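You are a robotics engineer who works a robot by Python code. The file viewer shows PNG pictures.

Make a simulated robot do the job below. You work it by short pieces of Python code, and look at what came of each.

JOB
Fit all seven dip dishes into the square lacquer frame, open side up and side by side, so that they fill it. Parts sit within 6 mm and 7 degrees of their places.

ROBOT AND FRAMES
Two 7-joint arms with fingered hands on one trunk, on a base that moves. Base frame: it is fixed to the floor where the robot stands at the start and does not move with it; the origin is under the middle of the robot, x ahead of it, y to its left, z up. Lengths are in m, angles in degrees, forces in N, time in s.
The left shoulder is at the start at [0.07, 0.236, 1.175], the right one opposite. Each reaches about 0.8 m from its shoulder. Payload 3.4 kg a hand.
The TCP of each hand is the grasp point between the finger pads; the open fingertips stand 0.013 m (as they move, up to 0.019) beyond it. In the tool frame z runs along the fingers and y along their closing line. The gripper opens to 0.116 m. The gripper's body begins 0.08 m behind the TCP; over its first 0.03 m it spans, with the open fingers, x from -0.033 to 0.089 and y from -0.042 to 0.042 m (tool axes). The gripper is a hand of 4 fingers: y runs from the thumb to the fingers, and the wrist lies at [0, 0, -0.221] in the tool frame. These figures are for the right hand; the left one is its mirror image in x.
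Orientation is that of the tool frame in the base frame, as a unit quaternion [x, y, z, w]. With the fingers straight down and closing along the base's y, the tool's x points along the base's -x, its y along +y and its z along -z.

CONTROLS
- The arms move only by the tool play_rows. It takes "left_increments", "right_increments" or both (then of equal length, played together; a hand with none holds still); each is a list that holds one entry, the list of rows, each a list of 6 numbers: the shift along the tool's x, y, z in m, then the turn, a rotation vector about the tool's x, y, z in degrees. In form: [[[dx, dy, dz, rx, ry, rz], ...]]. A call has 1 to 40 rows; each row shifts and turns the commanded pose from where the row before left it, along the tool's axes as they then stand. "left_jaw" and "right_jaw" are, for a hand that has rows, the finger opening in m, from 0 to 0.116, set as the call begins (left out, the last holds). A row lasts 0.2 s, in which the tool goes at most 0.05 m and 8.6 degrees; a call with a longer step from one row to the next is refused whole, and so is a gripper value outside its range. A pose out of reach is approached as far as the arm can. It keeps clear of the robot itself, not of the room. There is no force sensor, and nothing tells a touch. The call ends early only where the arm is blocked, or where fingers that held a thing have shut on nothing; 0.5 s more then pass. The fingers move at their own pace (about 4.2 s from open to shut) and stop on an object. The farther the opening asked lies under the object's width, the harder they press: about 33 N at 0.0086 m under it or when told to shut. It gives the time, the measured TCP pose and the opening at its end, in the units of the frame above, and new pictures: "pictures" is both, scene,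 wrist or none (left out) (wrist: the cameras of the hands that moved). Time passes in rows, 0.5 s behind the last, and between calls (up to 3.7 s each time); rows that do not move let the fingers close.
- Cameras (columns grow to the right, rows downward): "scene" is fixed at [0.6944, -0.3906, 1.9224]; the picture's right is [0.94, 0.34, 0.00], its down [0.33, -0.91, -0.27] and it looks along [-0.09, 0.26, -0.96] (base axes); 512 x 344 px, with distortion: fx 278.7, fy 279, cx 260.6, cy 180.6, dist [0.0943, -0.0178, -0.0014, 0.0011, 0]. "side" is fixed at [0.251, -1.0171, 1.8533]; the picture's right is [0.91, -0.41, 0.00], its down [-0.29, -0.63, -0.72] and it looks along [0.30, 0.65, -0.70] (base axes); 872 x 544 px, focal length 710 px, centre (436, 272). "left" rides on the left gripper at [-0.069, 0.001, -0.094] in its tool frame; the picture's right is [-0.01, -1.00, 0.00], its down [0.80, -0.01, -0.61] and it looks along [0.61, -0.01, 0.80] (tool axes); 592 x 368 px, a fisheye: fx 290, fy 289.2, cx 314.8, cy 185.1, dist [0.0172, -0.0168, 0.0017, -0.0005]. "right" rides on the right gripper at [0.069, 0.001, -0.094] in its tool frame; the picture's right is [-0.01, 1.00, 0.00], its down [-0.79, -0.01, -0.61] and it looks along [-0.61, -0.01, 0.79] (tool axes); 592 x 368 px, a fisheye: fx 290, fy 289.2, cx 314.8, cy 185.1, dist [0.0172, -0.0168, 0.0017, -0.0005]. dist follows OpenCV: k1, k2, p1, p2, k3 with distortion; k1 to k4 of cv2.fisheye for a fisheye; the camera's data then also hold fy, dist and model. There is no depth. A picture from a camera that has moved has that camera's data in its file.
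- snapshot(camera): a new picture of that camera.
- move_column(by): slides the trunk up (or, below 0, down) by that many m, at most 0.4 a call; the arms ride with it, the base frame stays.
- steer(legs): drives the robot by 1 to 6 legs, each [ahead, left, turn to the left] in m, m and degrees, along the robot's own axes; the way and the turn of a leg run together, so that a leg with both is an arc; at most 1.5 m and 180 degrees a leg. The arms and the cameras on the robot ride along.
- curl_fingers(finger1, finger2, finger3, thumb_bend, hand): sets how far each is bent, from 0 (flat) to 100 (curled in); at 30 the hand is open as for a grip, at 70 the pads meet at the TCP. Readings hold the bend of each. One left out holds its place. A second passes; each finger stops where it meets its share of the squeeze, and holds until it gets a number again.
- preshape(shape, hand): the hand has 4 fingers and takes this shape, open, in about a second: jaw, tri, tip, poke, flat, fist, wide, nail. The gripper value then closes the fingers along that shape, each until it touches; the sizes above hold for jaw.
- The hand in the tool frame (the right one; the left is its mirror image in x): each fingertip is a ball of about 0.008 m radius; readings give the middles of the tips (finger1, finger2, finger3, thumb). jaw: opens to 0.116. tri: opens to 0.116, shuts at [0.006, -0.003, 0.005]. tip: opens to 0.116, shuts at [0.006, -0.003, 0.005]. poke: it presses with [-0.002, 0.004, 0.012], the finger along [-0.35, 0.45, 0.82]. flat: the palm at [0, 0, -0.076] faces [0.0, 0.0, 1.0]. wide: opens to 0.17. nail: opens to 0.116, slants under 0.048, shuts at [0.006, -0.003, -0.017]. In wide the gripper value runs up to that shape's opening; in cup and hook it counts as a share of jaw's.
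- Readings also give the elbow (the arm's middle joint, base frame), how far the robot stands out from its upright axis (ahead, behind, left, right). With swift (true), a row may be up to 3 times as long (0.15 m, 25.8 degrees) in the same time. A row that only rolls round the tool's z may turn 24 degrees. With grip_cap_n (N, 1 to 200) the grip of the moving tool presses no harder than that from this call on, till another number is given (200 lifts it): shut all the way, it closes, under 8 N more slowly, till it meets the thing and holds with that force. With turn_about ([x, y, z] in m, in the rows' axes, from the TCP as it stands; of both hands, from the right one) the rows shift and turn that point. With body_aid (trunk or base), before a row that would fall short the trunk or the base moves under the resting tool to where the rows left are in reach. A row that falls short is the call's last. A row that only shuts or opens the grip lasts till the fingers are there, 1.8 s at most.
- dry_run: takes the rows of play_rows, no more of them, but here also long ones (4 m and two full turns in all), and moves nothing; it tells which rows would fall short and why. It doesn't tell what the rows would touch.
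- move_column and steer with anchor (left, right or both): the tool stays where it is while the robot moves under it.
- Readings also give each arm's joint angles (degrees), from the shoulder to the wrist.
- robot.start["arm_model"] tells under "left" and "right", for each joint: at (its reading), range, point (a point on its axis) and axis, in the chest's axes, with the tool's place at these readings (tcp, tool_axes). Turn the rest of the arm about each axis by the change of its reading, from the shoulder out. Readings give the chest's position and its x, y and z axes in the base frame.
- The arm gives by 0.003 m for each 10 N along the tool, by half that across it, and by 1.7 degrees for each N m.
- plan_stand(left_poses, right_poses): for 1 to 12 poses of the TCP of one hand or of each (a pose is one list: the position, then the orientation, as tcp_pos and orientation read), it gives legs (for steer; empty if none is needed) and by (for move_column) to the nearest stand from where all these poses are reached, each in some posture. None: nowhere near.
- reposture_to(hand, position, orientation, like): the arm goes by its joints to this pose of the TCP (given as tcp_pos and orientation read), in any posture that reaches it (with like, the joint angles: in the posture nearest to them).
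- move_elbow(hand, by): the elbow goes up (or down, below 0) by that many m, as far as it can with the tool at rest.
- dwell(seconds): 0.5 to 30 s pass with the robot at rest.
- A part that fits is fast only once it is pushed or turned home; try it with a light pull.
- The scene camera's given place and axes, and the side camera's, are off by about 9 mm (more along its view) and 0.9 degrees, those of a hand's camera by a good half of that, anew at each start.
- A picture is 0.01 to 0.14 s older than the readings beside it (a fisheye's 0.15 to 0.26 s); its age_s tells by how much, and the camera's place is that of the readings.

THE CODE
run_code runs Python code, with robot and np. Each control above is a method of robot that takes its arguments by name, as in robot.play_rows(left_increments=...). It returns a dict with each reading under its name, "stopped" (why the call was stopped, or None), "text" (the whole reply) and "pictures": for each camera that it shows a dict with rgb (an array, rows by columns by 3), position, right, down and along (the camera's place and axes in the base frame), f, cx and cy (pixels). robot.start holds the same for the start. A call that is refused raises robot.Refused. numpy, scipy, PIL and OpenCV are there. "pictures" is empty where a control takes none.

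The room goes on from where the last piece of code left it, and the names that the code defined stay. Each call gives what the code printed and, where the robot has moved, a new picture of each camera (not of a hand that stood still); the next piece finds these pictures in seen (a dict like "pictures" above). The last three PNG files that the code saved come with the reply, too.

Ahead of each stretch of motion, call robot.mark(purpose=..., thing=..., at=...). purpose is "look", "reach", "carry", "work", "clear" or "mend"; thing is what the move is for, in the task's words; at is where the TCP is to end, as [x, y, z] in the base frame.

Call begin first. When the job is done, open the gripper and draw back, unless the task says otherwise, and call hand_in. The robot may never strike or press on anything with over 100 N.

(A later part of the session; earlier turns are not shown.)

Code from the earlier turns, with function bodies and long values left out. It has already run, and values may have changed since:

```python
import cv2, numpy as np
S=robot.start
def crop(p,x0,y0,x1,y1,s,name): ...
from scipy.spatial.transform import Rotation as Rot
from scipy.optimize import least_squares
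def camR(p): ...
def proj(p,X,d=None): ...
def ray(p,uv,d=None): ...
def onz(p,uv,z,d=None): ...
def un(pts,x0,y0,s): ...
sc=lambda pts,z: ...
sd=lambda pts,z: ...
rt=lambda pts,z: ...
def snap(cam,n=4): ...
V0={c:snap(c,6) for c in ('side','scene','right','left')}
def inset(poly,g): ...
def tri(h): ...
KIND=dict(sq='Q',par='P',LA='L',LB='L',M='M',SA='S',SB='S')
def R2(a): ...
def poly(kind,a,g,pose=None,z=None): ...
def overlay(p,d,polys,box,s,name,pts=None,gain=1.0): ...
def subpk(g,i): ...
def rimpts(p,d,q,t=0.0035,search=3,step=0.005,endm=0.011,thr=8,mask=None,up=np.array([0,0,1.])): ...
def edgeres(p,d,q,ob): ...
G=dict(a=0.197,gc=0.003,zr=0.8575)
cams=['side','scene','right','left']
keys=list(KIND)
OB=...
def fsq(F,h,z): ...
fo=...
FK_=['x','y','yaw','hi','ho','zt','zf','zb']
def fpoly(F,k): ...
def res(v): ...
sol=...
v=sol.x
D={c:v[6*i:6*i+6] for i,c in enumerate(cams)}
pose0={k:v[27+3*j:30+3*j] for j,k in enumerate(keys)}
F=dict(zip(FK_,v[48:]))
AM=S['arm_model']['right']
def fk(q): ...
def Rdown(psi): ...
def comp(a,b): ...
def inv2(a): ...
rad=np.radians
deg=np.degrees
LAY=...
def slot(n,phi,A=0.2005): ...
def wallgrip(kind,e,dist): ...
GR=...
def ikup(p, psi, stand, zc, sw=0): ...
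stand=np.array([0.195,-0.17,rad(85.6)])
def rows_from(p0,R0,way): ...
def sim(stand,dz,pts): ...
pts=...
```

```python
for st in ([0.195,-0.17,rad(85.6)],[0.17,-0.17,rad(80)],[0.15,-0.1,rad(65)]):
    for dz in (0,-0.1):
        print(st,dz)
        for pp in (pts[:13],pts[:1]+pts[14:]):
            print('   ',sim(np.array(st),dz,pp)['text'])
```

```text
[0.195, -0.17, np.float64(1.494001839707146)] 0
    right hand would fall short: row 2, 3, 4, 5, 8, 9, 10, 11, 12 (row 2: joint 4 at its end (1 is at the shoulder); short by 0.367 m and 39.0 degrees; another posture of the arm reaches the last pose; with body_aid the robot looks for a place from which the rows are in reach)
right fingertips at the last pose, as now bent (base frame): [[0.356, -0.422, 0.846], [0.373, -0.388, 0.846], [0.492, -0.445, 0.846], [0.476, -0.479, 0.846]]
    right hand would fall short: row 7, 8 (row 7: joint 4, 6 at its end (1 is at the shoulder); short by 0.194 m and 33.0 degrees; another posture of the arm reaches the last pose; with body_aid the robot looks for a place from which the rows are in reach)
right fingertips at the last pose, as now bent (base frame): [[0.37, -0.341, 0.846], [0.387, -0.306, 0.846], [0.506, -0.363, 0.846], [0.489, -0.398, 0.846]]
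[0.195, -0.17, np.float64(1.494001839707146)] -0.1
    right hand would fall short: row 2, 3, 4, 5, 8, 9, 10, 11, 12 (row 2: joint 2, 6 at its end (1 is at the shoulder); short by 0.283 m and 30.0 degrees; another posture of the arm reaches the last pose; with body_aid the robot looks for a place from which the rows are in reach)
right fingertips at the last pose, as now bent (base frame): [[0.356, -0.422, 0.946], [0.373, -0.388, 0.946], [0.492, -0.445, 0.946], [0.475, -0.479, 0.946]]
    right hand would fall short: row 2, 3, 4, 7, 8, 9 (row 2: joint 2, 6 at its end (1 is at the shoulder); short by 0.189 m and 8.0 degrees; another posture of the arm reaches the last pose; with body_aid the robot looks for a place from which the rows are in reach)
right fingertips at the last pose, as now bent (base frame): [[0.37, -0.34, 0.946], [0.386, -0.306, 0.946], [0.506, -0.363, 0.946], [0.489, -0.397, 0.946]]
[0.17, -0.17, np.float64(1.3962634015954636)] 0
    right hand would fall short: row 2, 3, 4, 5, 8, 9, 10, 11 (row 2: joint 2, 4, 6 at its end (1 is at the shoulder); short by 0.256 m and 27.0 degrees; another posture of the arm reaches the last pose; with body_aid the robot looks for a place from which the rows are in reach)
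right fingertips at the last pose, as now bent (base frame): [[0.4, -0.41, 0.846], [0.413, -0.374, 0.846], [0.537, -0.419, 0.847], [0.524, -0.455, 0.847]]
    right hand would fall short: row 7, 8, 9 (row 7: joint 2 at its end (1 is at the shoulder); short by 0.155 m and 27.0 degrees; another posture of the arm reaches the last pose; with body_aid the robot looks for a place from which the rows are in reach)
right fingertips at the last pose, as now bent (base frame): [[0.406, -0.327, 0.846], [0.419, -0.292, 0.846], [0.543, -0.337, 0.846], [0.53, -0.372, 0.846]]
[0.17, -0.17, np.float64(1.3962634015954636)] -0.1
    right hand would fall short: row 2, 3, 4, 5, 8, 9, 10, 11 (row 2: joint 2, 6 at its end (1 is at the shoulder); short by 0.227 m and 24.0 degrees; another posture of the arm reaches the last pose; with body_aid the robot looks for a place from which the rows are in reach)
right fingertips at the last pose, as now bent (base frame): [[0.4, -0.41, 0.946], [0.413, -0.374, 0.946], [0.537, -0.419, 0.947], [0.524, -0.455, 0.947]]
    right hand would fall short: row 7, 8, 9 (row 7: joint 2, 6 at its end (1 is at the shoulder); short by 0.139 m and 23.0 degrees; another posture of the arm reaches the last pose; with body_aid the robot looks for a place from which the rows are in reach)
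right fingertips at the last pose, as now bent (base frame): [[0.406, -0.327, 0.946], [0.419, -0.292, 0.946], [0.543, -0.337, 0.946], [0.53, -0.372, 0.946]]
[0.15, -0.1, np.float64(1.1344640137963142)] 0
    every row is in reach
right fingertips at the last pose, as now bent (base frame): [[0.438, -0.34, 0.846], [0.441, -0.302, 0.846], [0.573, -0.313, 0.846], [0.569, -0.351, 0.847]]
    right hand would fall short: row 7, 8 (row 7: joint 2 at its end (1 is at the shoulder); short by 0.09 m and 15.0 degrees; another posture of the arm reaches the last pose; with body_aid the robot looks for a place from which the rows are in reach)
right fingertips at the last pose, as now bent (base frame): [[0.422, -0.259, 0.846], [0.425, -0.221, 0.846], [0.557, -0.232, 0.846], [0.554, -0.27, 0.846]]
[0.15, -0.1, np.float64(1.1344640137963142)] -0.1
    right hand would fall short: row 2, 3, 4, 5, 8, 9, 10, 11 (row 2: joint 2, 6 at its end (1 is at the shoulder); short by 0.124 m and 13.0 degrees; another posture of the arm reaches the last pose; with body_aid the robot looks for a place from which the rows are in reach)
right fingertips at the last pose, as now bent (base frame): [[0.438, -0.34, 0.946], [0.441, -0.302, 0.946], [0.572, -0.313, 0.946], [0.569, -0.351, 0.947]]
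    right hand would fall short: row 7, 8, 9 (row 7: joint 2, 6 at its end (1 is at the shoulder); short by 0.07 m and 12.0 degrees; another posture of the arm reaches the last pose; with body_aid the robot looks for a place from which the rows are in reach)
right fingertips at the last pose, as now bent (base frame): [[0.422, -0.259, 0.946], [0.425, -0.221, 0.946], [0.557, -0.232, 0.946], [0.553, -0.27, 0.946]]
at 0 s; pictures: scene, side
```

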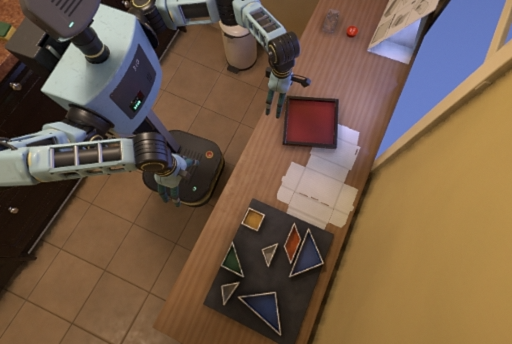

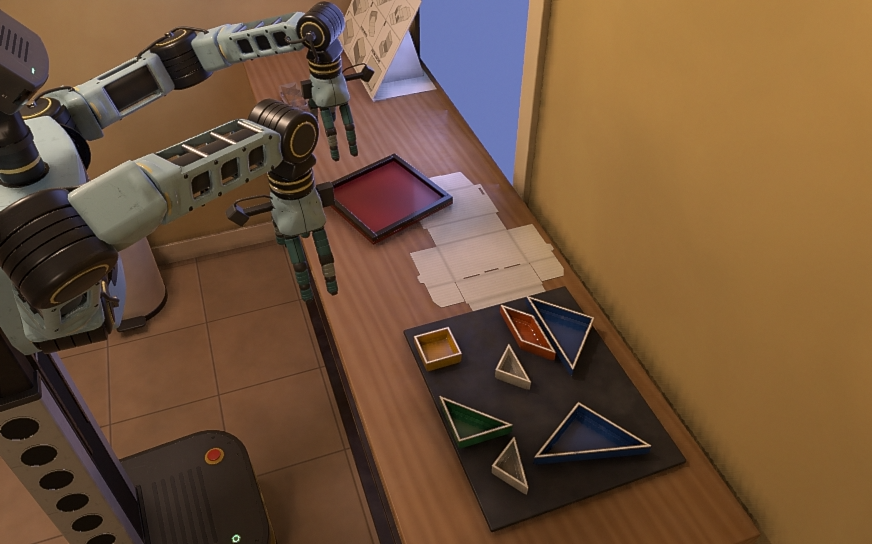

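```python
import time
def standfor(th,ysh,margin=0.03):
    t=rad(th+4.4); ext=0.15*abs(np.cos(t))+0.13*abs(np.sin(t))+0.11
    so=R2(rad(th))@np.array([0.07,-0.236]); y=ysh-so[1]; x=0.481+0.077*y-ext-margin
    return np.array([x,y,rad(th)])
def wrap(a): return (a+np.pi)%(2*np.pi)-np.pi
def arcpts(sh,a,b,n=5,k=1.0):
    out=[]; a=np.array(a); b=np.array(b); da=a[:2]-sh; db=b[:2]-sh
    for s in np.linspace(0,1,n+1)[1:]:
        r=np.linalg.norm(da)*(1-s)+np.linalg.norm(db)*s; t=np.arctan2(da[1],da[0])*(1-s)+np.arctan2(db[1],db[0])*s
        l=a*(1-s)+b*s; l[:2]=(1-k)*l[:2]+k*(sh+r*np.array([np.cos(t),np.sin(t)])); out.append(l)
    return out
def choose(sh,g0,g1):
    best=None
    for f in (0,np.pi):
        a0=np.arctan2(*(g0[:2]-sh)[::-1])+rad(20)-np.pi/2; a1=np.arctan2(*(g1[:2]-sh)[::-1])+rad(20)-np.pi/2
        e0=wrap(g0[2]+f-a0); e1=wrap(g1[2]+f-a1); m=max(abs(e0),abs(e1))
        if best is None or m<best[0]: best=(m,a0+e0,a1+e1)
    return best
PLAN=[('SA','S1'),('SB','S2'),('LA','L1'),('LB','L2'),('sq','Q'),('par','P'),('M','M')]
t0=time.time()
for th,ysh in ((35,-0.12),(45,-0.12),(55,-0.12),(55,-0.07),(65,-0.07)):
  for dz in (0,0.07):
    st=standfor(th,ysh); sh=comp(st,np.array([0.07,-0.236,0]))[:2]; print(th,dz,st[:2],sh)
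    for pc,sl in PLAN:
        g0=comp(pose0[pc],GR[sl]); g1=comp(slot(sl,-90),GR[sl])
        if pc=='sq': g0=comp(pose0[pc]+[0,0,np.pi/2],GR[sl])
        m,p0,p1=choose(sh,g0,g1)
        a=[0.66,0.18,0.93,rad(-60)]; h0=[*g0[:2],0.91,p0]; h1=[*g1[:2],0.91,p1]
        pp=[a]+arcpts(sh,a,h0,k=0.5)+[[*g0[:2],0.85,p0],h0]+arcpts(sh,h0,h1,k=0.5)+[[*g1[:2],0.85,p1]]
        tx=sim(st,dz,pp)['text'].split('\n')[0]
        print('   ',pc,sl,int(deg(m)),'%.2f %.2f'%(np.linalg.norm(g0[:2]-sh),np.linalg.norm(g1[:2]-sh)),'ok' if 'every row' in tx else tx[28:150])
print(time.time()-t0)
```

```text
35 0 [0.1451 0.0332] [ 0.3378 -0.12  ]
    SA S1 129 0.43 0.51 ok
    SB S2 127 0.48 0.47  row 13, 14 (row 13: joint 1, 2 at its end (1 is at the shoulder); short by 0.051 m and 14.0 degrees; another posture of t
    LA L1 96 0.56 0.54  row 7, 12, 13, 14 (row 7: joint 1 at its end (1 is at the shoulder); short by 0.023 m and 0.0 degrees; another posture of
    LB L2 40 0.54 0.51  row 13, 14 (row 13: joint 1, 2 at its end (1 is at the shoulder); short by 0.075 m and 13.0 degrees; another posture of t
    sq Q 178 0.33 0.44  row 13, 14 (row 13: joint 2, 7 at its end (1 is at the shoulder); short by 0.058 m and 16.0 degrees; another posture of t
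    par P 60 0.44 0.44  row 13, 14 (row 13: joint 1, 2 at its end (1 is at the shoulder); short by 0.071 m and 2.0 degrees; another posture of th
    M M 118 0.42 0.40 ok
35 0.07 [0.1451 0.0332] [ 0.3378 -0.12  ]
    SA S1 129 0.43 0.51  row 1, 13, 14 (row 1: joint 1, 2 at its end (1 is at the shoulder); short by 0.032 m and 8.0 degrees; another posture of 
    SB S2 127 0.48 0.47  row 1 (row 1: joint 1, 2 at its end (1 is at the shoulder); short by 0.032 m and 8.0 degrees; another posture of the arm 
    LA L1 96 0.56 0.54  row 1, 2, 6, 7, 8, 9, 11, 12, 13, 14 (row 1: joint 1, 2 at its end (1 is at the shoulder); short by 0.032 m and 8.0 degre
    LB L2 40 0.54 0.51  row 1 (row 1: joint 1, 2 at its end (1 is at the shoulder); short by 0.032 m and 8.0 degrees; another posture of the arm 
    sq Q 178 0.33 0.44  row 1, 13, 14 (row 1: joint 1, 2 at its end (1 is at the shoulder); short by 0.032 m and 8.0 degrees; another posture of 
    par P 60 0.44 0.44  row 1, 12, 13, 14 (row 1: joint 1, 2 at its end (1 is at the shoulder); short by 0.032 m and 8.0 degrees; another posture
    M M 118 0.42 0.40  row 1 (row 1: joint 1, 2 at its end (1 is at the shoulder); short by 0.032 m and 8.0 degrees; another posture of the arm 
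45 0 [ 0.1445 -0.0026] [ 0.3609 -0.12  ]
    SA S1 130 0.41 0.49 ok
    SB S2 125 0.47 0.45 ok
    LA L1 98 0.54 0.52  row 13, 14 (row 13: joint 1, 2 at its end (1 is at the shoulder); short by 0.086 m and 10.0 degrees; another posture of t
    LB L2 39 0.52 0.49 ok
    sq Q 178 0.31 0.42  row 6, 8, 9 (row 6: joint 2, 7 at its end (1 is at the shoulder); short by 0.048 m and 26.0 degrees; another posture of t
    par P 63 0.42 0.42 ok
    M M 120 0.40 0.38 ok
45 0.07 [ 0.1445 -0.0026] [ 0.3609 -0.12  ]
    SA S1 130 0.41 0.49 ok
    SB S2 125 0.47 0.45 ok
    LA L1 98 0.54 0.52  row 7, 12, 13, 14 (row 7: joint 1 at its end (1 is at the shoulder); short by 0.027 m and 0.0 degrees; another posture of
    LB L2 39 0.52 0.49 ok
    sq Q 178 0.31 0.42  row 14 (row 14: joint 1, 2 at its end (1 is at the shoulder); short by 0.031 m and 0.0 degrees; another posture of the ar
    par P 63 0.42 0.42 ok
    M M 120 0.40 0.38 ok
55 0 [ 0.1495 -0.042 ] [ 0.383 -0.12 ]
    SA S1 132 0.39 0.47 ok
    SB S2 123 0.46 0.44 ok
    LA L1 100 0.51 0.51 ok
    LB L2 37 0.51 0.48 ok
    sq Q 176 0.29 0.41  row 6, 7, 8, 9 (row 6: joint 2, 7 at its end (1 is at the shoulder); short by 0.079 m and 42.0 degrees; another posture o
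    par P 65 0.40 0.41 ok
    M M 123 0.39 0.36 ok
55 0.07 [ 0.1495 -0.042 ] [ 0.383 -0.12 ]
    SA S1 132 0.39 0.47 ok
    SB S2 123 0.46 0.44 ok
    LA L1 100 0.51 0.51 ok
    LB L2 37 0.51 0.48 ok
    sq Q 176 0.29 0.41 ok
    par P 65 0.40 0.41 ok
    M M 123 0.39 0.36 ok
55 0 [0.1534 0.008 ] [ 0.3868 -0.07  ]
    SA S1 127 0.42 0.44 ok
    SB S2 127 0.50 0.40 ok
    LA L1 96 0.53 0.47 ok
    LB L2 33 0.54 0.44 ok
    sq Q 167 0.31 0.37  row 6, 7, 8, 9 (row 6: joint 2, 7 at its end (1 is at the shoulder); short by 0.077 m and 39.0 degrees; another posture o
    par P 62 0.42 0.37 ok
    M M 127 0.43 0.33 ok
55 0.07 [0.1534 0.008 ] [ 0.3868 -0.07  ]
    SA S1 127 0.42 0.44 ok
    SB S2 127 0.50 0.40 ok
    LA L1 96 0.53 0.47 ok
    LB L2 33 0.54 0.44 ok
    sq Q 167 0.31 0.37 ok
    par P 62 0.42 0.37 ok
    M M 127 0.43 0.33 ok
65 0 [ 0.1639 -0.0337] [ 0.4074 -0.07  ]
    SA S1 128 0.41 0.42 ok
    SB S2 125 0.49 0.38 ok
    LA L1 98 0.51 0.45 ok
    LB L2 31 0.53 0.42 ok
    sq Q 165 0.29 0.36  row 6, 7, 8, 9 (row 6: joint 6, 7 at its end (1 is at the shoulder); short by 0.076 m and 40.0 degrees; another posture o
    par P 65 0.40 0.36 ok
    M M 129 0.42 0.31 ok
65 0.07 [ 0.1639 -0.0337] [ 0.4074 -0.07  ]
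    SA S1 128 0.41 0.42 ok
    SB S2 125 0.49 0.38 ok
    LA L1 98 0.51 0.45 ok
    LB L2 31 0.53 0.42 ok
    sq Q 165 0.29 0.36 ok
    par P 65 0.40 0.36 ok
    M M 129 0.42 0.31 ok
29.104279041290283
at 0 s; pictures: scene, side
```

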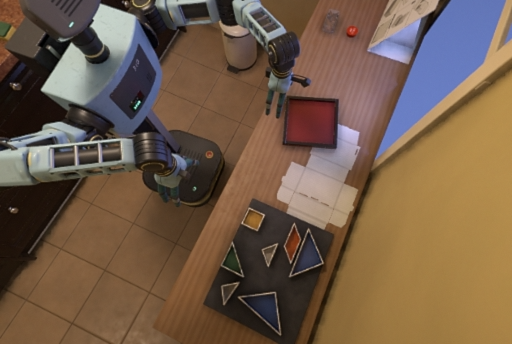

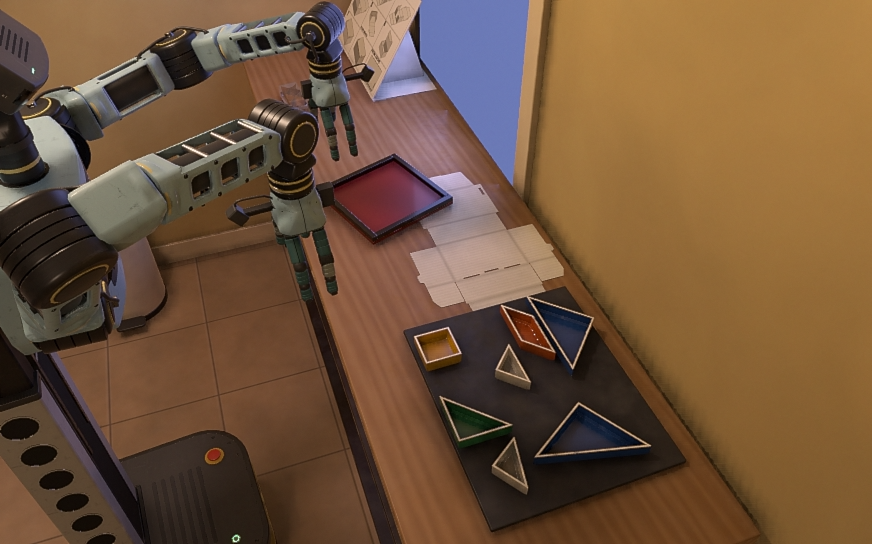

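```python
th=rad(56); Vm=np.array([[np.sin(th),-(1-np.cos(th))],[1-np.cos(th),np.sin(th)]])/th
leg=np.linalg.solve(Vm,[0.138,-0.03]); print(leg)
e=comp(np.array([0.138,-0.03,th]),np.array([0.39,-0.249,0]))
robot.mark(purpose='reach',thing='dip dishes',at=[float(e[0]),float(e[1]),1.153])
last=robot.steer(legs=[[float(leg[0]),float(leg[1]),56]])
print(last['text'])
V1={c:snap(c,2) for c in ('side','scene','right','left')}
crop(V1['right'],100,0,450,260,4,'a.png')
```

```text
[ 0.1122 -0.095 ]
clock: 3.3
left_tcp_pos: [0.3169, 0.5224, 1.0872]
left_orientation: [-0.478, 0.879, 0.0, -0.001]
left_width: 0.1158
left_shape: jaw
left_bend: [30.0, 30.0, 30.0, 30.0]
left_fingertips: [[-0.0191, 0.066, 0.0047], [0.019, 0.0662, 0.0051], [0.0192, -0.0665, 0.0047], [-0.0192, -0.0662, 0.0049]]
left_joint angles: [97.1, 24.9, -75.6, 67.4, -90.7, 108.5, -46.8]
left_elbow: [0.0436, 0.4238, 1.2152]
right_tcp_pos: [0.559, 0.1651, 1.1532]
right_orientation: [-0.477, 0.879, 0.0, -0.001]
right_width: 0.1158
right_shape: jaw
right_bend: [30.0, 30.0, 30.0, 30.0]
right_fingertips: [[0.0187, 0.0658, 0.0049], [-0.0191, 0.0657, 0.0047], [-0.019, -0.0658, 0.0052], [0.0187, -0.0652, 0.0053]]
right_joint angles: [-5.7, 142.9, 23.6, 110.9, -36.5, 81.7, 121.2]
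right_elbow: [0.5318, -0.1419, 1.3967]
trunk travel left (down, up): [-0.682, 0.258]
robot x, y, heading: [0.1386, -0.0302, 57.0]
stands out: [0.655, 0.263, 0.398, 0.468]
chest position: [0.1397, -0.0244, 1.1753]
chest axes: [[0.5447, 0.8387, -0.0028], [-0.8387, 0.5447, 0.0005], [0.0019, 0.0021, 1.0]]
at 3 s; pictures: scene, right, left, side, a.png
```

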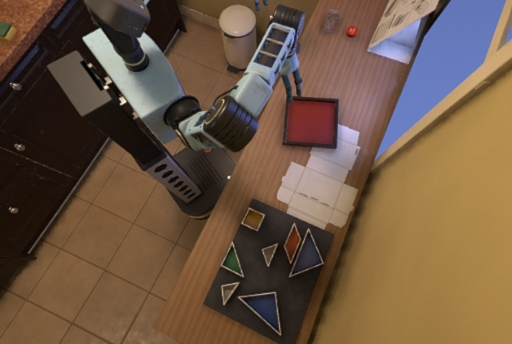

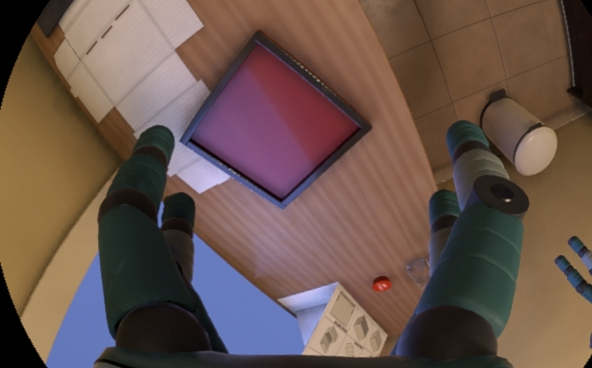

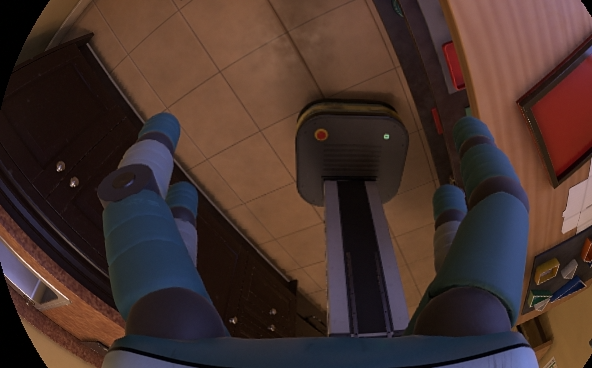

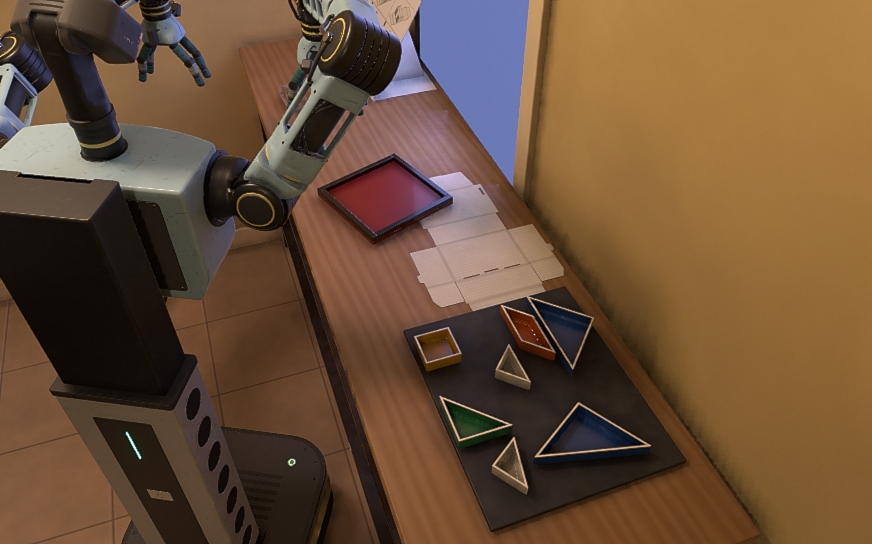

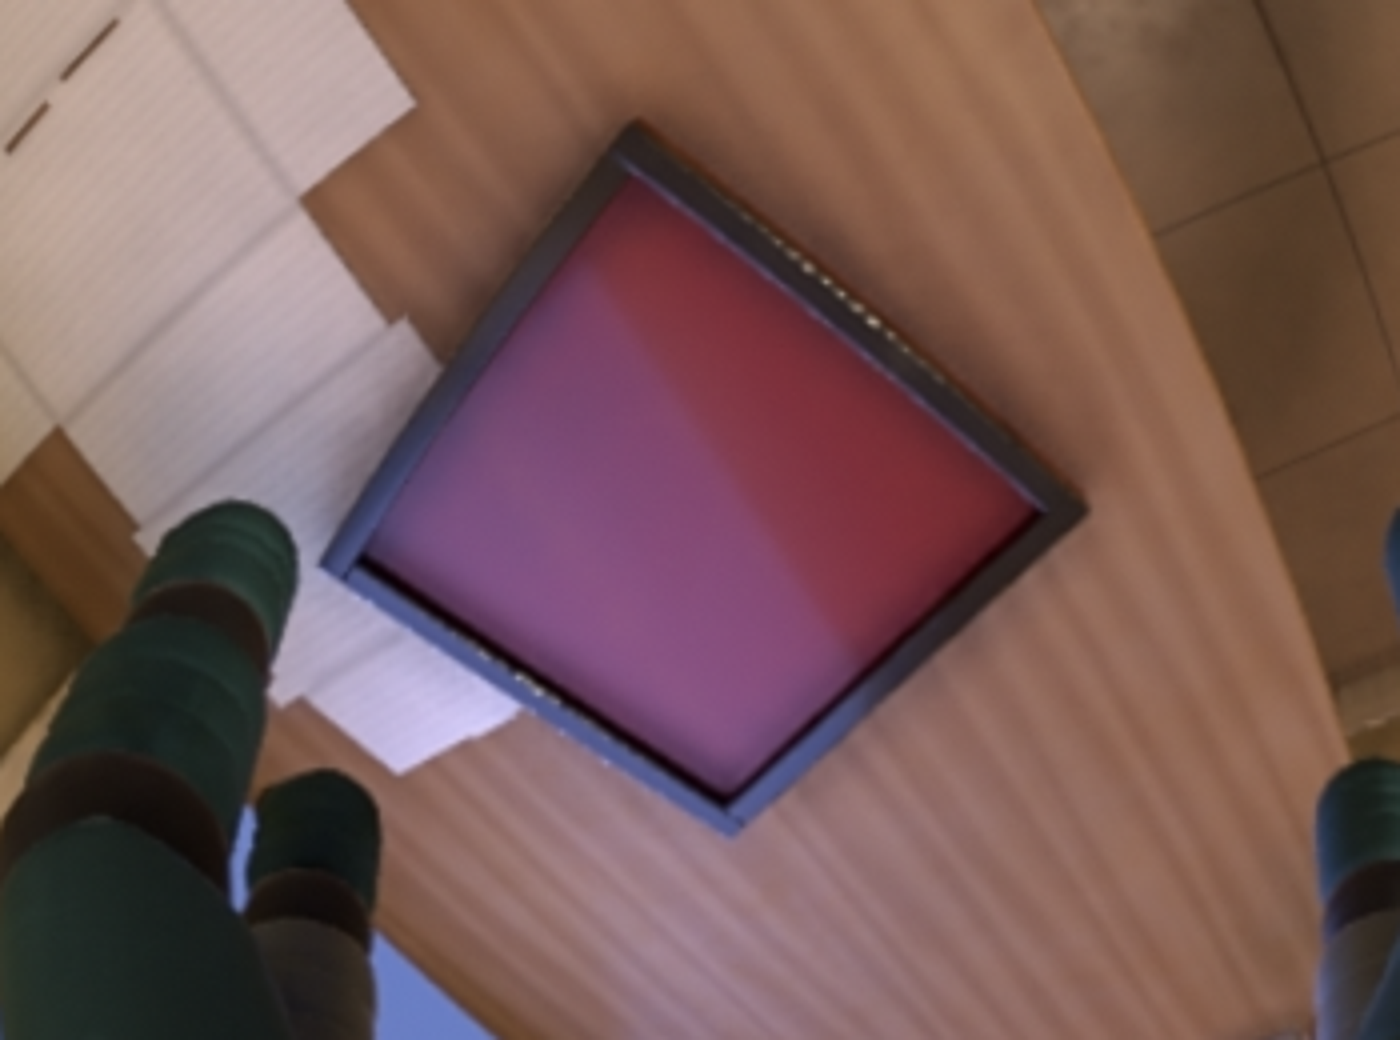

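```python
def tcp(r): return np.array(r['right_tcp_pos']),Rot.from_quat(r['right_orientation']).as_matrix()
def psi_of(R): return np.arctan2(R[1,0],R[0,0])
CMD=dict(zip('pR',tcp(last)))
SHO=np.array(last['chest position'])[:2]+R2(rad(57))@np.array([0.067,-0.236])
def resample(dense,vmax=0.045,wmax=8.0,v0=0.012,v1=0.008,acc=0.012):
    """dense: N x 4 (x,y,z,psi) -> row targets with eased speed"""
    dense=np.array(dense); ds=np.maximum(np.linalg.norm(np.diff(dense[:,:3],axis=0),axis=1),np.abs(deg(np.diff(dense[:,3])))*vmax/wmax)
    s=np.r_[0,np.cumsum(ds+1e-9)]; L=s[-1]; n=1
    while True:
        i=np.arange(n); v=np.minimum(vmax,np.minimum(v0+acc*i,v1+acc*(n-1-i)))
        if v.sum()>=L: break
        n+=1
    ss=np.cumsum(v)*L/v.sum()
    return np.stack([np.interp(ss,s,dense[:,k]) for k in range(4)],1)
def sweep(a,b,k=0.3,up=0.0,dn=0.0,n=200):
    """cubic Bezier: leaves a upward by `up`, arrives at b from `dn` above; bulges round the shoulder by k"""
    a=np.array(a,float); b=np.array(b,float); t=np.linspace(0,1,n)
    s=3*t*t*(1-t)+t**3
    z=a[2]*(1-t)**3+3*(a[2]+up)*t*(1-t)**2+3*(b[2]+dn)*t*t*(1-t)+b[2]*t**3
    L=a*(1-s[:,None])+b*s[:,None]; da=a[:2]-SHO; db=b[:2]-SHO
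    r=np.linalg.norm(da)*(1-s)+np.linalg.norm(db)*s; an=np.arctan2(da[1],da[0])*(1-s)+np.arctan2(db[1],db[0])*s
    L[:,:2]=(1-k)*L[:,:2]+k*(SHO+r[:,None]*np.c_[np.cos(an),np.sin(an)]); L[:,2]=z
    return L
def cur(ref=-rad(90)): return np.r_[CMD['p'],ref+wrap(psi_of(CMD['R'])-ref)]
def ways(T): return [(t[:3],Rdown(t[3])) for t in T]
LOG=[]
def report(r):
    p,R=tcp(r); print('t',r['clock'],'stopped',r['stopped'],'| tcp',p,'psi %.2f'%deg(psi_of(R)),'z-axis',R[:,2],'| meas-cmd mm',np.round((p-CMD['p'])*1000,1),'deg',np.round(deg(Rot.from_matrix(R@CMD['R'].T).as_rotvec()),2))
    print('  width',r['right_width'],'tips',r['right_fingertips'],'bend',r['right_bend']); print('  joints',r['right_joint angles'],'elbow',r['right_elbow'],'chest',r['chest position'])
    extra=[l for l in r['text'].split('\n') if not l.startswith(('clock','left_','right_','trunk','robot x','stands','chest'))]
    if extra: print('  ',extra)
def dry(way): return robot.dry_run(right_increments=[rows_from(CMD['p'],CMD['R'],way)])['text'].split('\n')[0]
def play(way,jaw=None,check=True,**kw):
    global last
    rows=rows_from(CMD['p'],CMD['R'],way)
    if check:
        tx=dry(way)
        if 'every row' not in tx: raise RuntimeError(tx)
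    if jaw is not None: kw['right_jaw']=float(jaw)
    last=robot.play_rows(right_increments=[rows],**kw)
    CMD['p'],CMD['R']=np.array(way[-1][0],float),way[-1][1]
    LOG.append((dict(CMD),{k:x for k,x in last.items() if k!='pictures'})); print(len(rows),'rows'); report(last); return last
def look(n=2):
    p=snap('right',n); p['tcp']=tcp(last); p['tips']=np.array(last['right_fingertips']); p['cmd']=dict(CMD); return p
V0['right']['tcp']=tcp(S); V0['right']['tips']=np.array(S['right_fingertips']); V1['right']['tcp']=tcp(last); V1['right']['tips']=np.array(last['right_fingertips'])
for p in (V0['right'],V1['right']):
    t,R=p['tcp']; print(R.T@(p['position']-t), (R.T@camR(p)).T.round(4).tolist())
g=comp(pose0['SA'],GR['S1']); tgt=np.r_[g[:2],0.905,g[2]-np.pi]
robot.mark(purpose='reach',thing='small triangular dip dish',at=[float(g[0]),float(g[1]),0.858])
play(ways(resample(sweep(cur(),tgt,k=0.4,up=-0.05,dn=0.05))),jaw=0.047)
H={}; H['SA_h']=look()
overlay(H['SA_h'],D['right'],[poly(KIND[k],G['a'],G['gc'],pose0[k],G['zr']) for k in keys],(0,0,592,368),2,'a.png')
```

```text
[ 0.0686  0.0006 -0.0949] [[-0.008, 1.0, -0.0001], [-0.7945, -0.0064, -0.6072], [-0.6072, -0.0048, 0.7945]]
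[ 0.0695 -0.0001 -0.0948] [[-0.0081, 1.0, -0.0014], [-0.7945, -0.0073, -0.6073], [-0.6073, -0.0038, 0.7945]]
17 rows
t 7.9 stopped None | tcp [ 0.7025 -0.3518  0.906 ] psi -94.30 z-axis [-0.0001 -0.0028 -1.    ] | meas-cmd mm [-0.3 -2.2  1. ] deg [-0.16  0.01  0.03]
  width 0.0469 tips [[0.0193, 0.031, 0.005], [-0.0191, 0.0314, 0.0048], [-0.0189, -0.0307, 0.0049], [0.0192, -0.0307, 0.0043]] bend [54.0, 54.0, 54.0, 53.0]
  joints [66.2, 144.3, -100.2, 99.8, -73.4, 63.7, 11.1] elbow [0.4241, -0.3574, 1.2563] chest [0.1386, -0.0274, 1.1758]
   ["right joints allow a turn about the tool's z of: [240.0, -180.0]"]
at 8 s; pictures: scene, right, side, a.png
```

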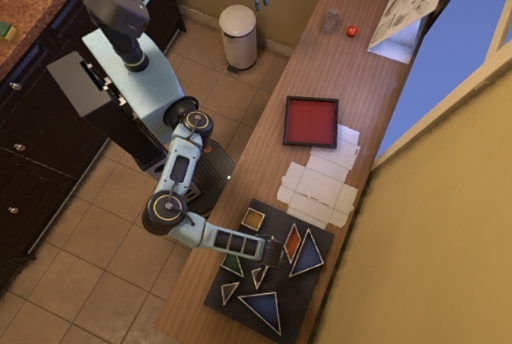

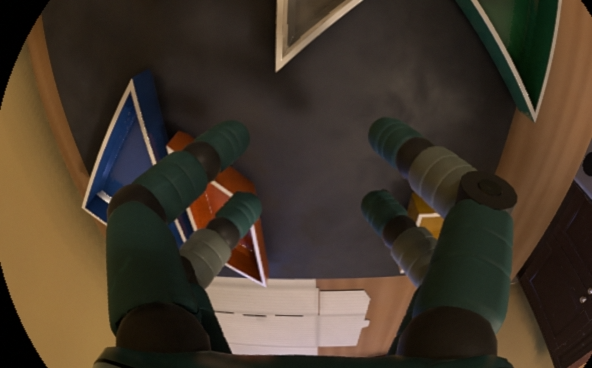

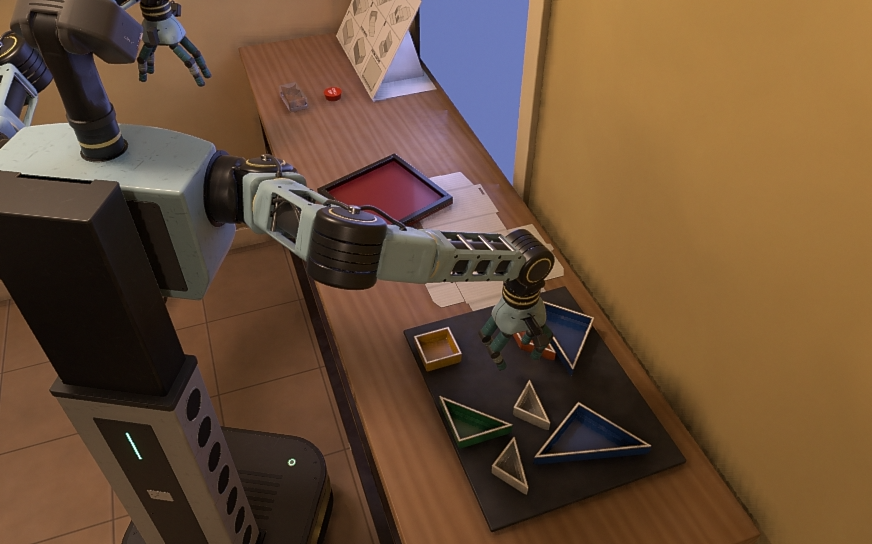

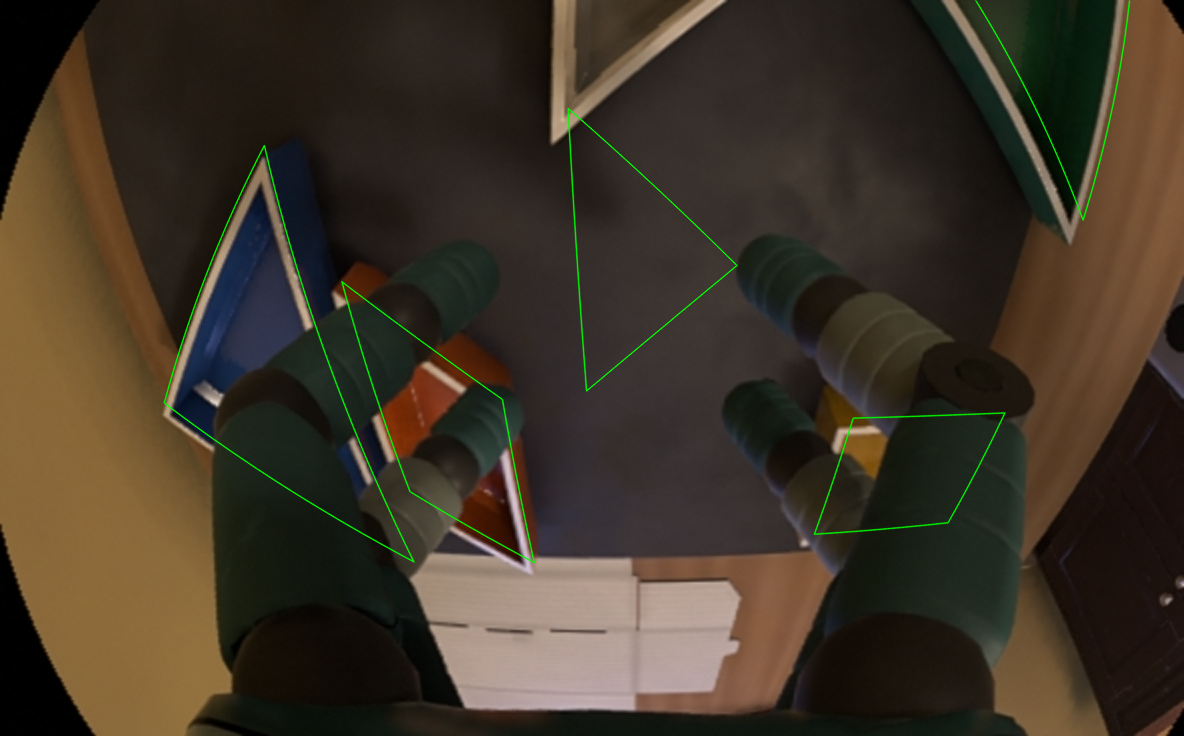

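```python
V2={c:snap(c,2) for c in ('side','scene')}
q=onz(V2['side'],[(529,380),(549,422),(514,406)],G['zr'],D['side']); print(q)
pose1={k:x.copy() for k,x in pose0.items()}
q0=poly('S',G['a'],0.001,pose0['SA']); pose1['SA'][:2]+=q[:,:2].mean(0)-q0.mean(0)
def fitfixed(V,k,ps,z=None,search=(3,1.5),cs=('side','scene')):
    z=G['zr'] if z is None else z
    for sr in search:
        ob={c:rimpts(V[c],D[c],poly(KIND[k],G['a'],G['gc'],ps,z),search=sr) for c in cs}
        s=least_squares(lambda x:np.concatenate([edgeres(V[c],D[c],poly(KIND[k],G['a'],G['gc'],x,z),ob[c]) for c in cs])/0.2,ps,loss='cauchy',x_scale=0.001); ps=s.x
    return ps,np.median(np.abs(s.fun))*0.2,len(s.fun)
for k in keys:
    ps,e,n=fitfixed(V2,k,pose1[k]); print(k,np.round((ps-pose0[k])[:2]*1000,1),round(deg(ps[2]-pose0[k][2]),2),round(e,2),n)
    if k=='SA': pose1[k]=ps
overlay(V2['side'],D['side'],[poly(KIND[k],G['a'],G['gc'],pose1[k],G['zr']) for k in keys],(390,270,710,544),4,'a.png')
p=H['SA_h']; t,R=p['tcp']
overlay(p,D['right'],[],(170,0,470,260),4,'b.png',proj(p,p['tips']@R.T+t),gain=1.6)
print(np.round(resample(sweep(np.r_[V1['right']['tcp'][0],rad(-123)],tgt,k=0.4,up=-0.05,dn=0.05)),3))
```

```text
[[ 0.7146 -0.3925  0.8573]
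 [ 0.7016 -0.4814  0.8573]
 [ 0.6643 -0.4294  0.8573]]
sq [-0. -0.] 0.03 0.04 72
par [-0.1  0. ] 0.1 0.07 57
LA [ 0. -0.] -0.01 0.05 132
LB [0. 0.] -0.02 0.04 154
M [-0.  0.] 0.01 0.04 85
SA [ -9.4 -85. ] -4.16 0.06 54
SB [ 0.  -0.1] 0.05 0.06 57
[[ 0.562  0.161  1.143 -2.141]
 [ 0.572  0.146  1.129 -2.123]
 [ 0.588  0.12   1.112 -2.092]
 [ 0.608  0.086  1.094 -2.054]
 [ 0.627  0.05   1.077 -2.016]
 [ 0.643  0.013  1.062 -1.978]
 [ 0.658 -0.026  1.047 -1.94 ]
 [ 0.671 -0.065  1.032 -1.904]
 [ 0.682 -0.104  1.017 -1.867]
 [ 0.691 -0.144  1.003 -1.83 ]
 [ 0.698 -0.185  0.988 -1.794]
 [ 0.703 -0.225  0.973 -1.758]
 [ 0.705 -0.266  0.957 -1.722]
 [ 0.705 -0.305  0.939 -1.687]
 [ 0.704 -0.332  0.924 -1.662]
 [ 0.703 -0.347  0.912 -1.649]
 [ 0.703 -0.35   0.905 -1.646]]
at 8 s; pictures: a.png, b.png
```

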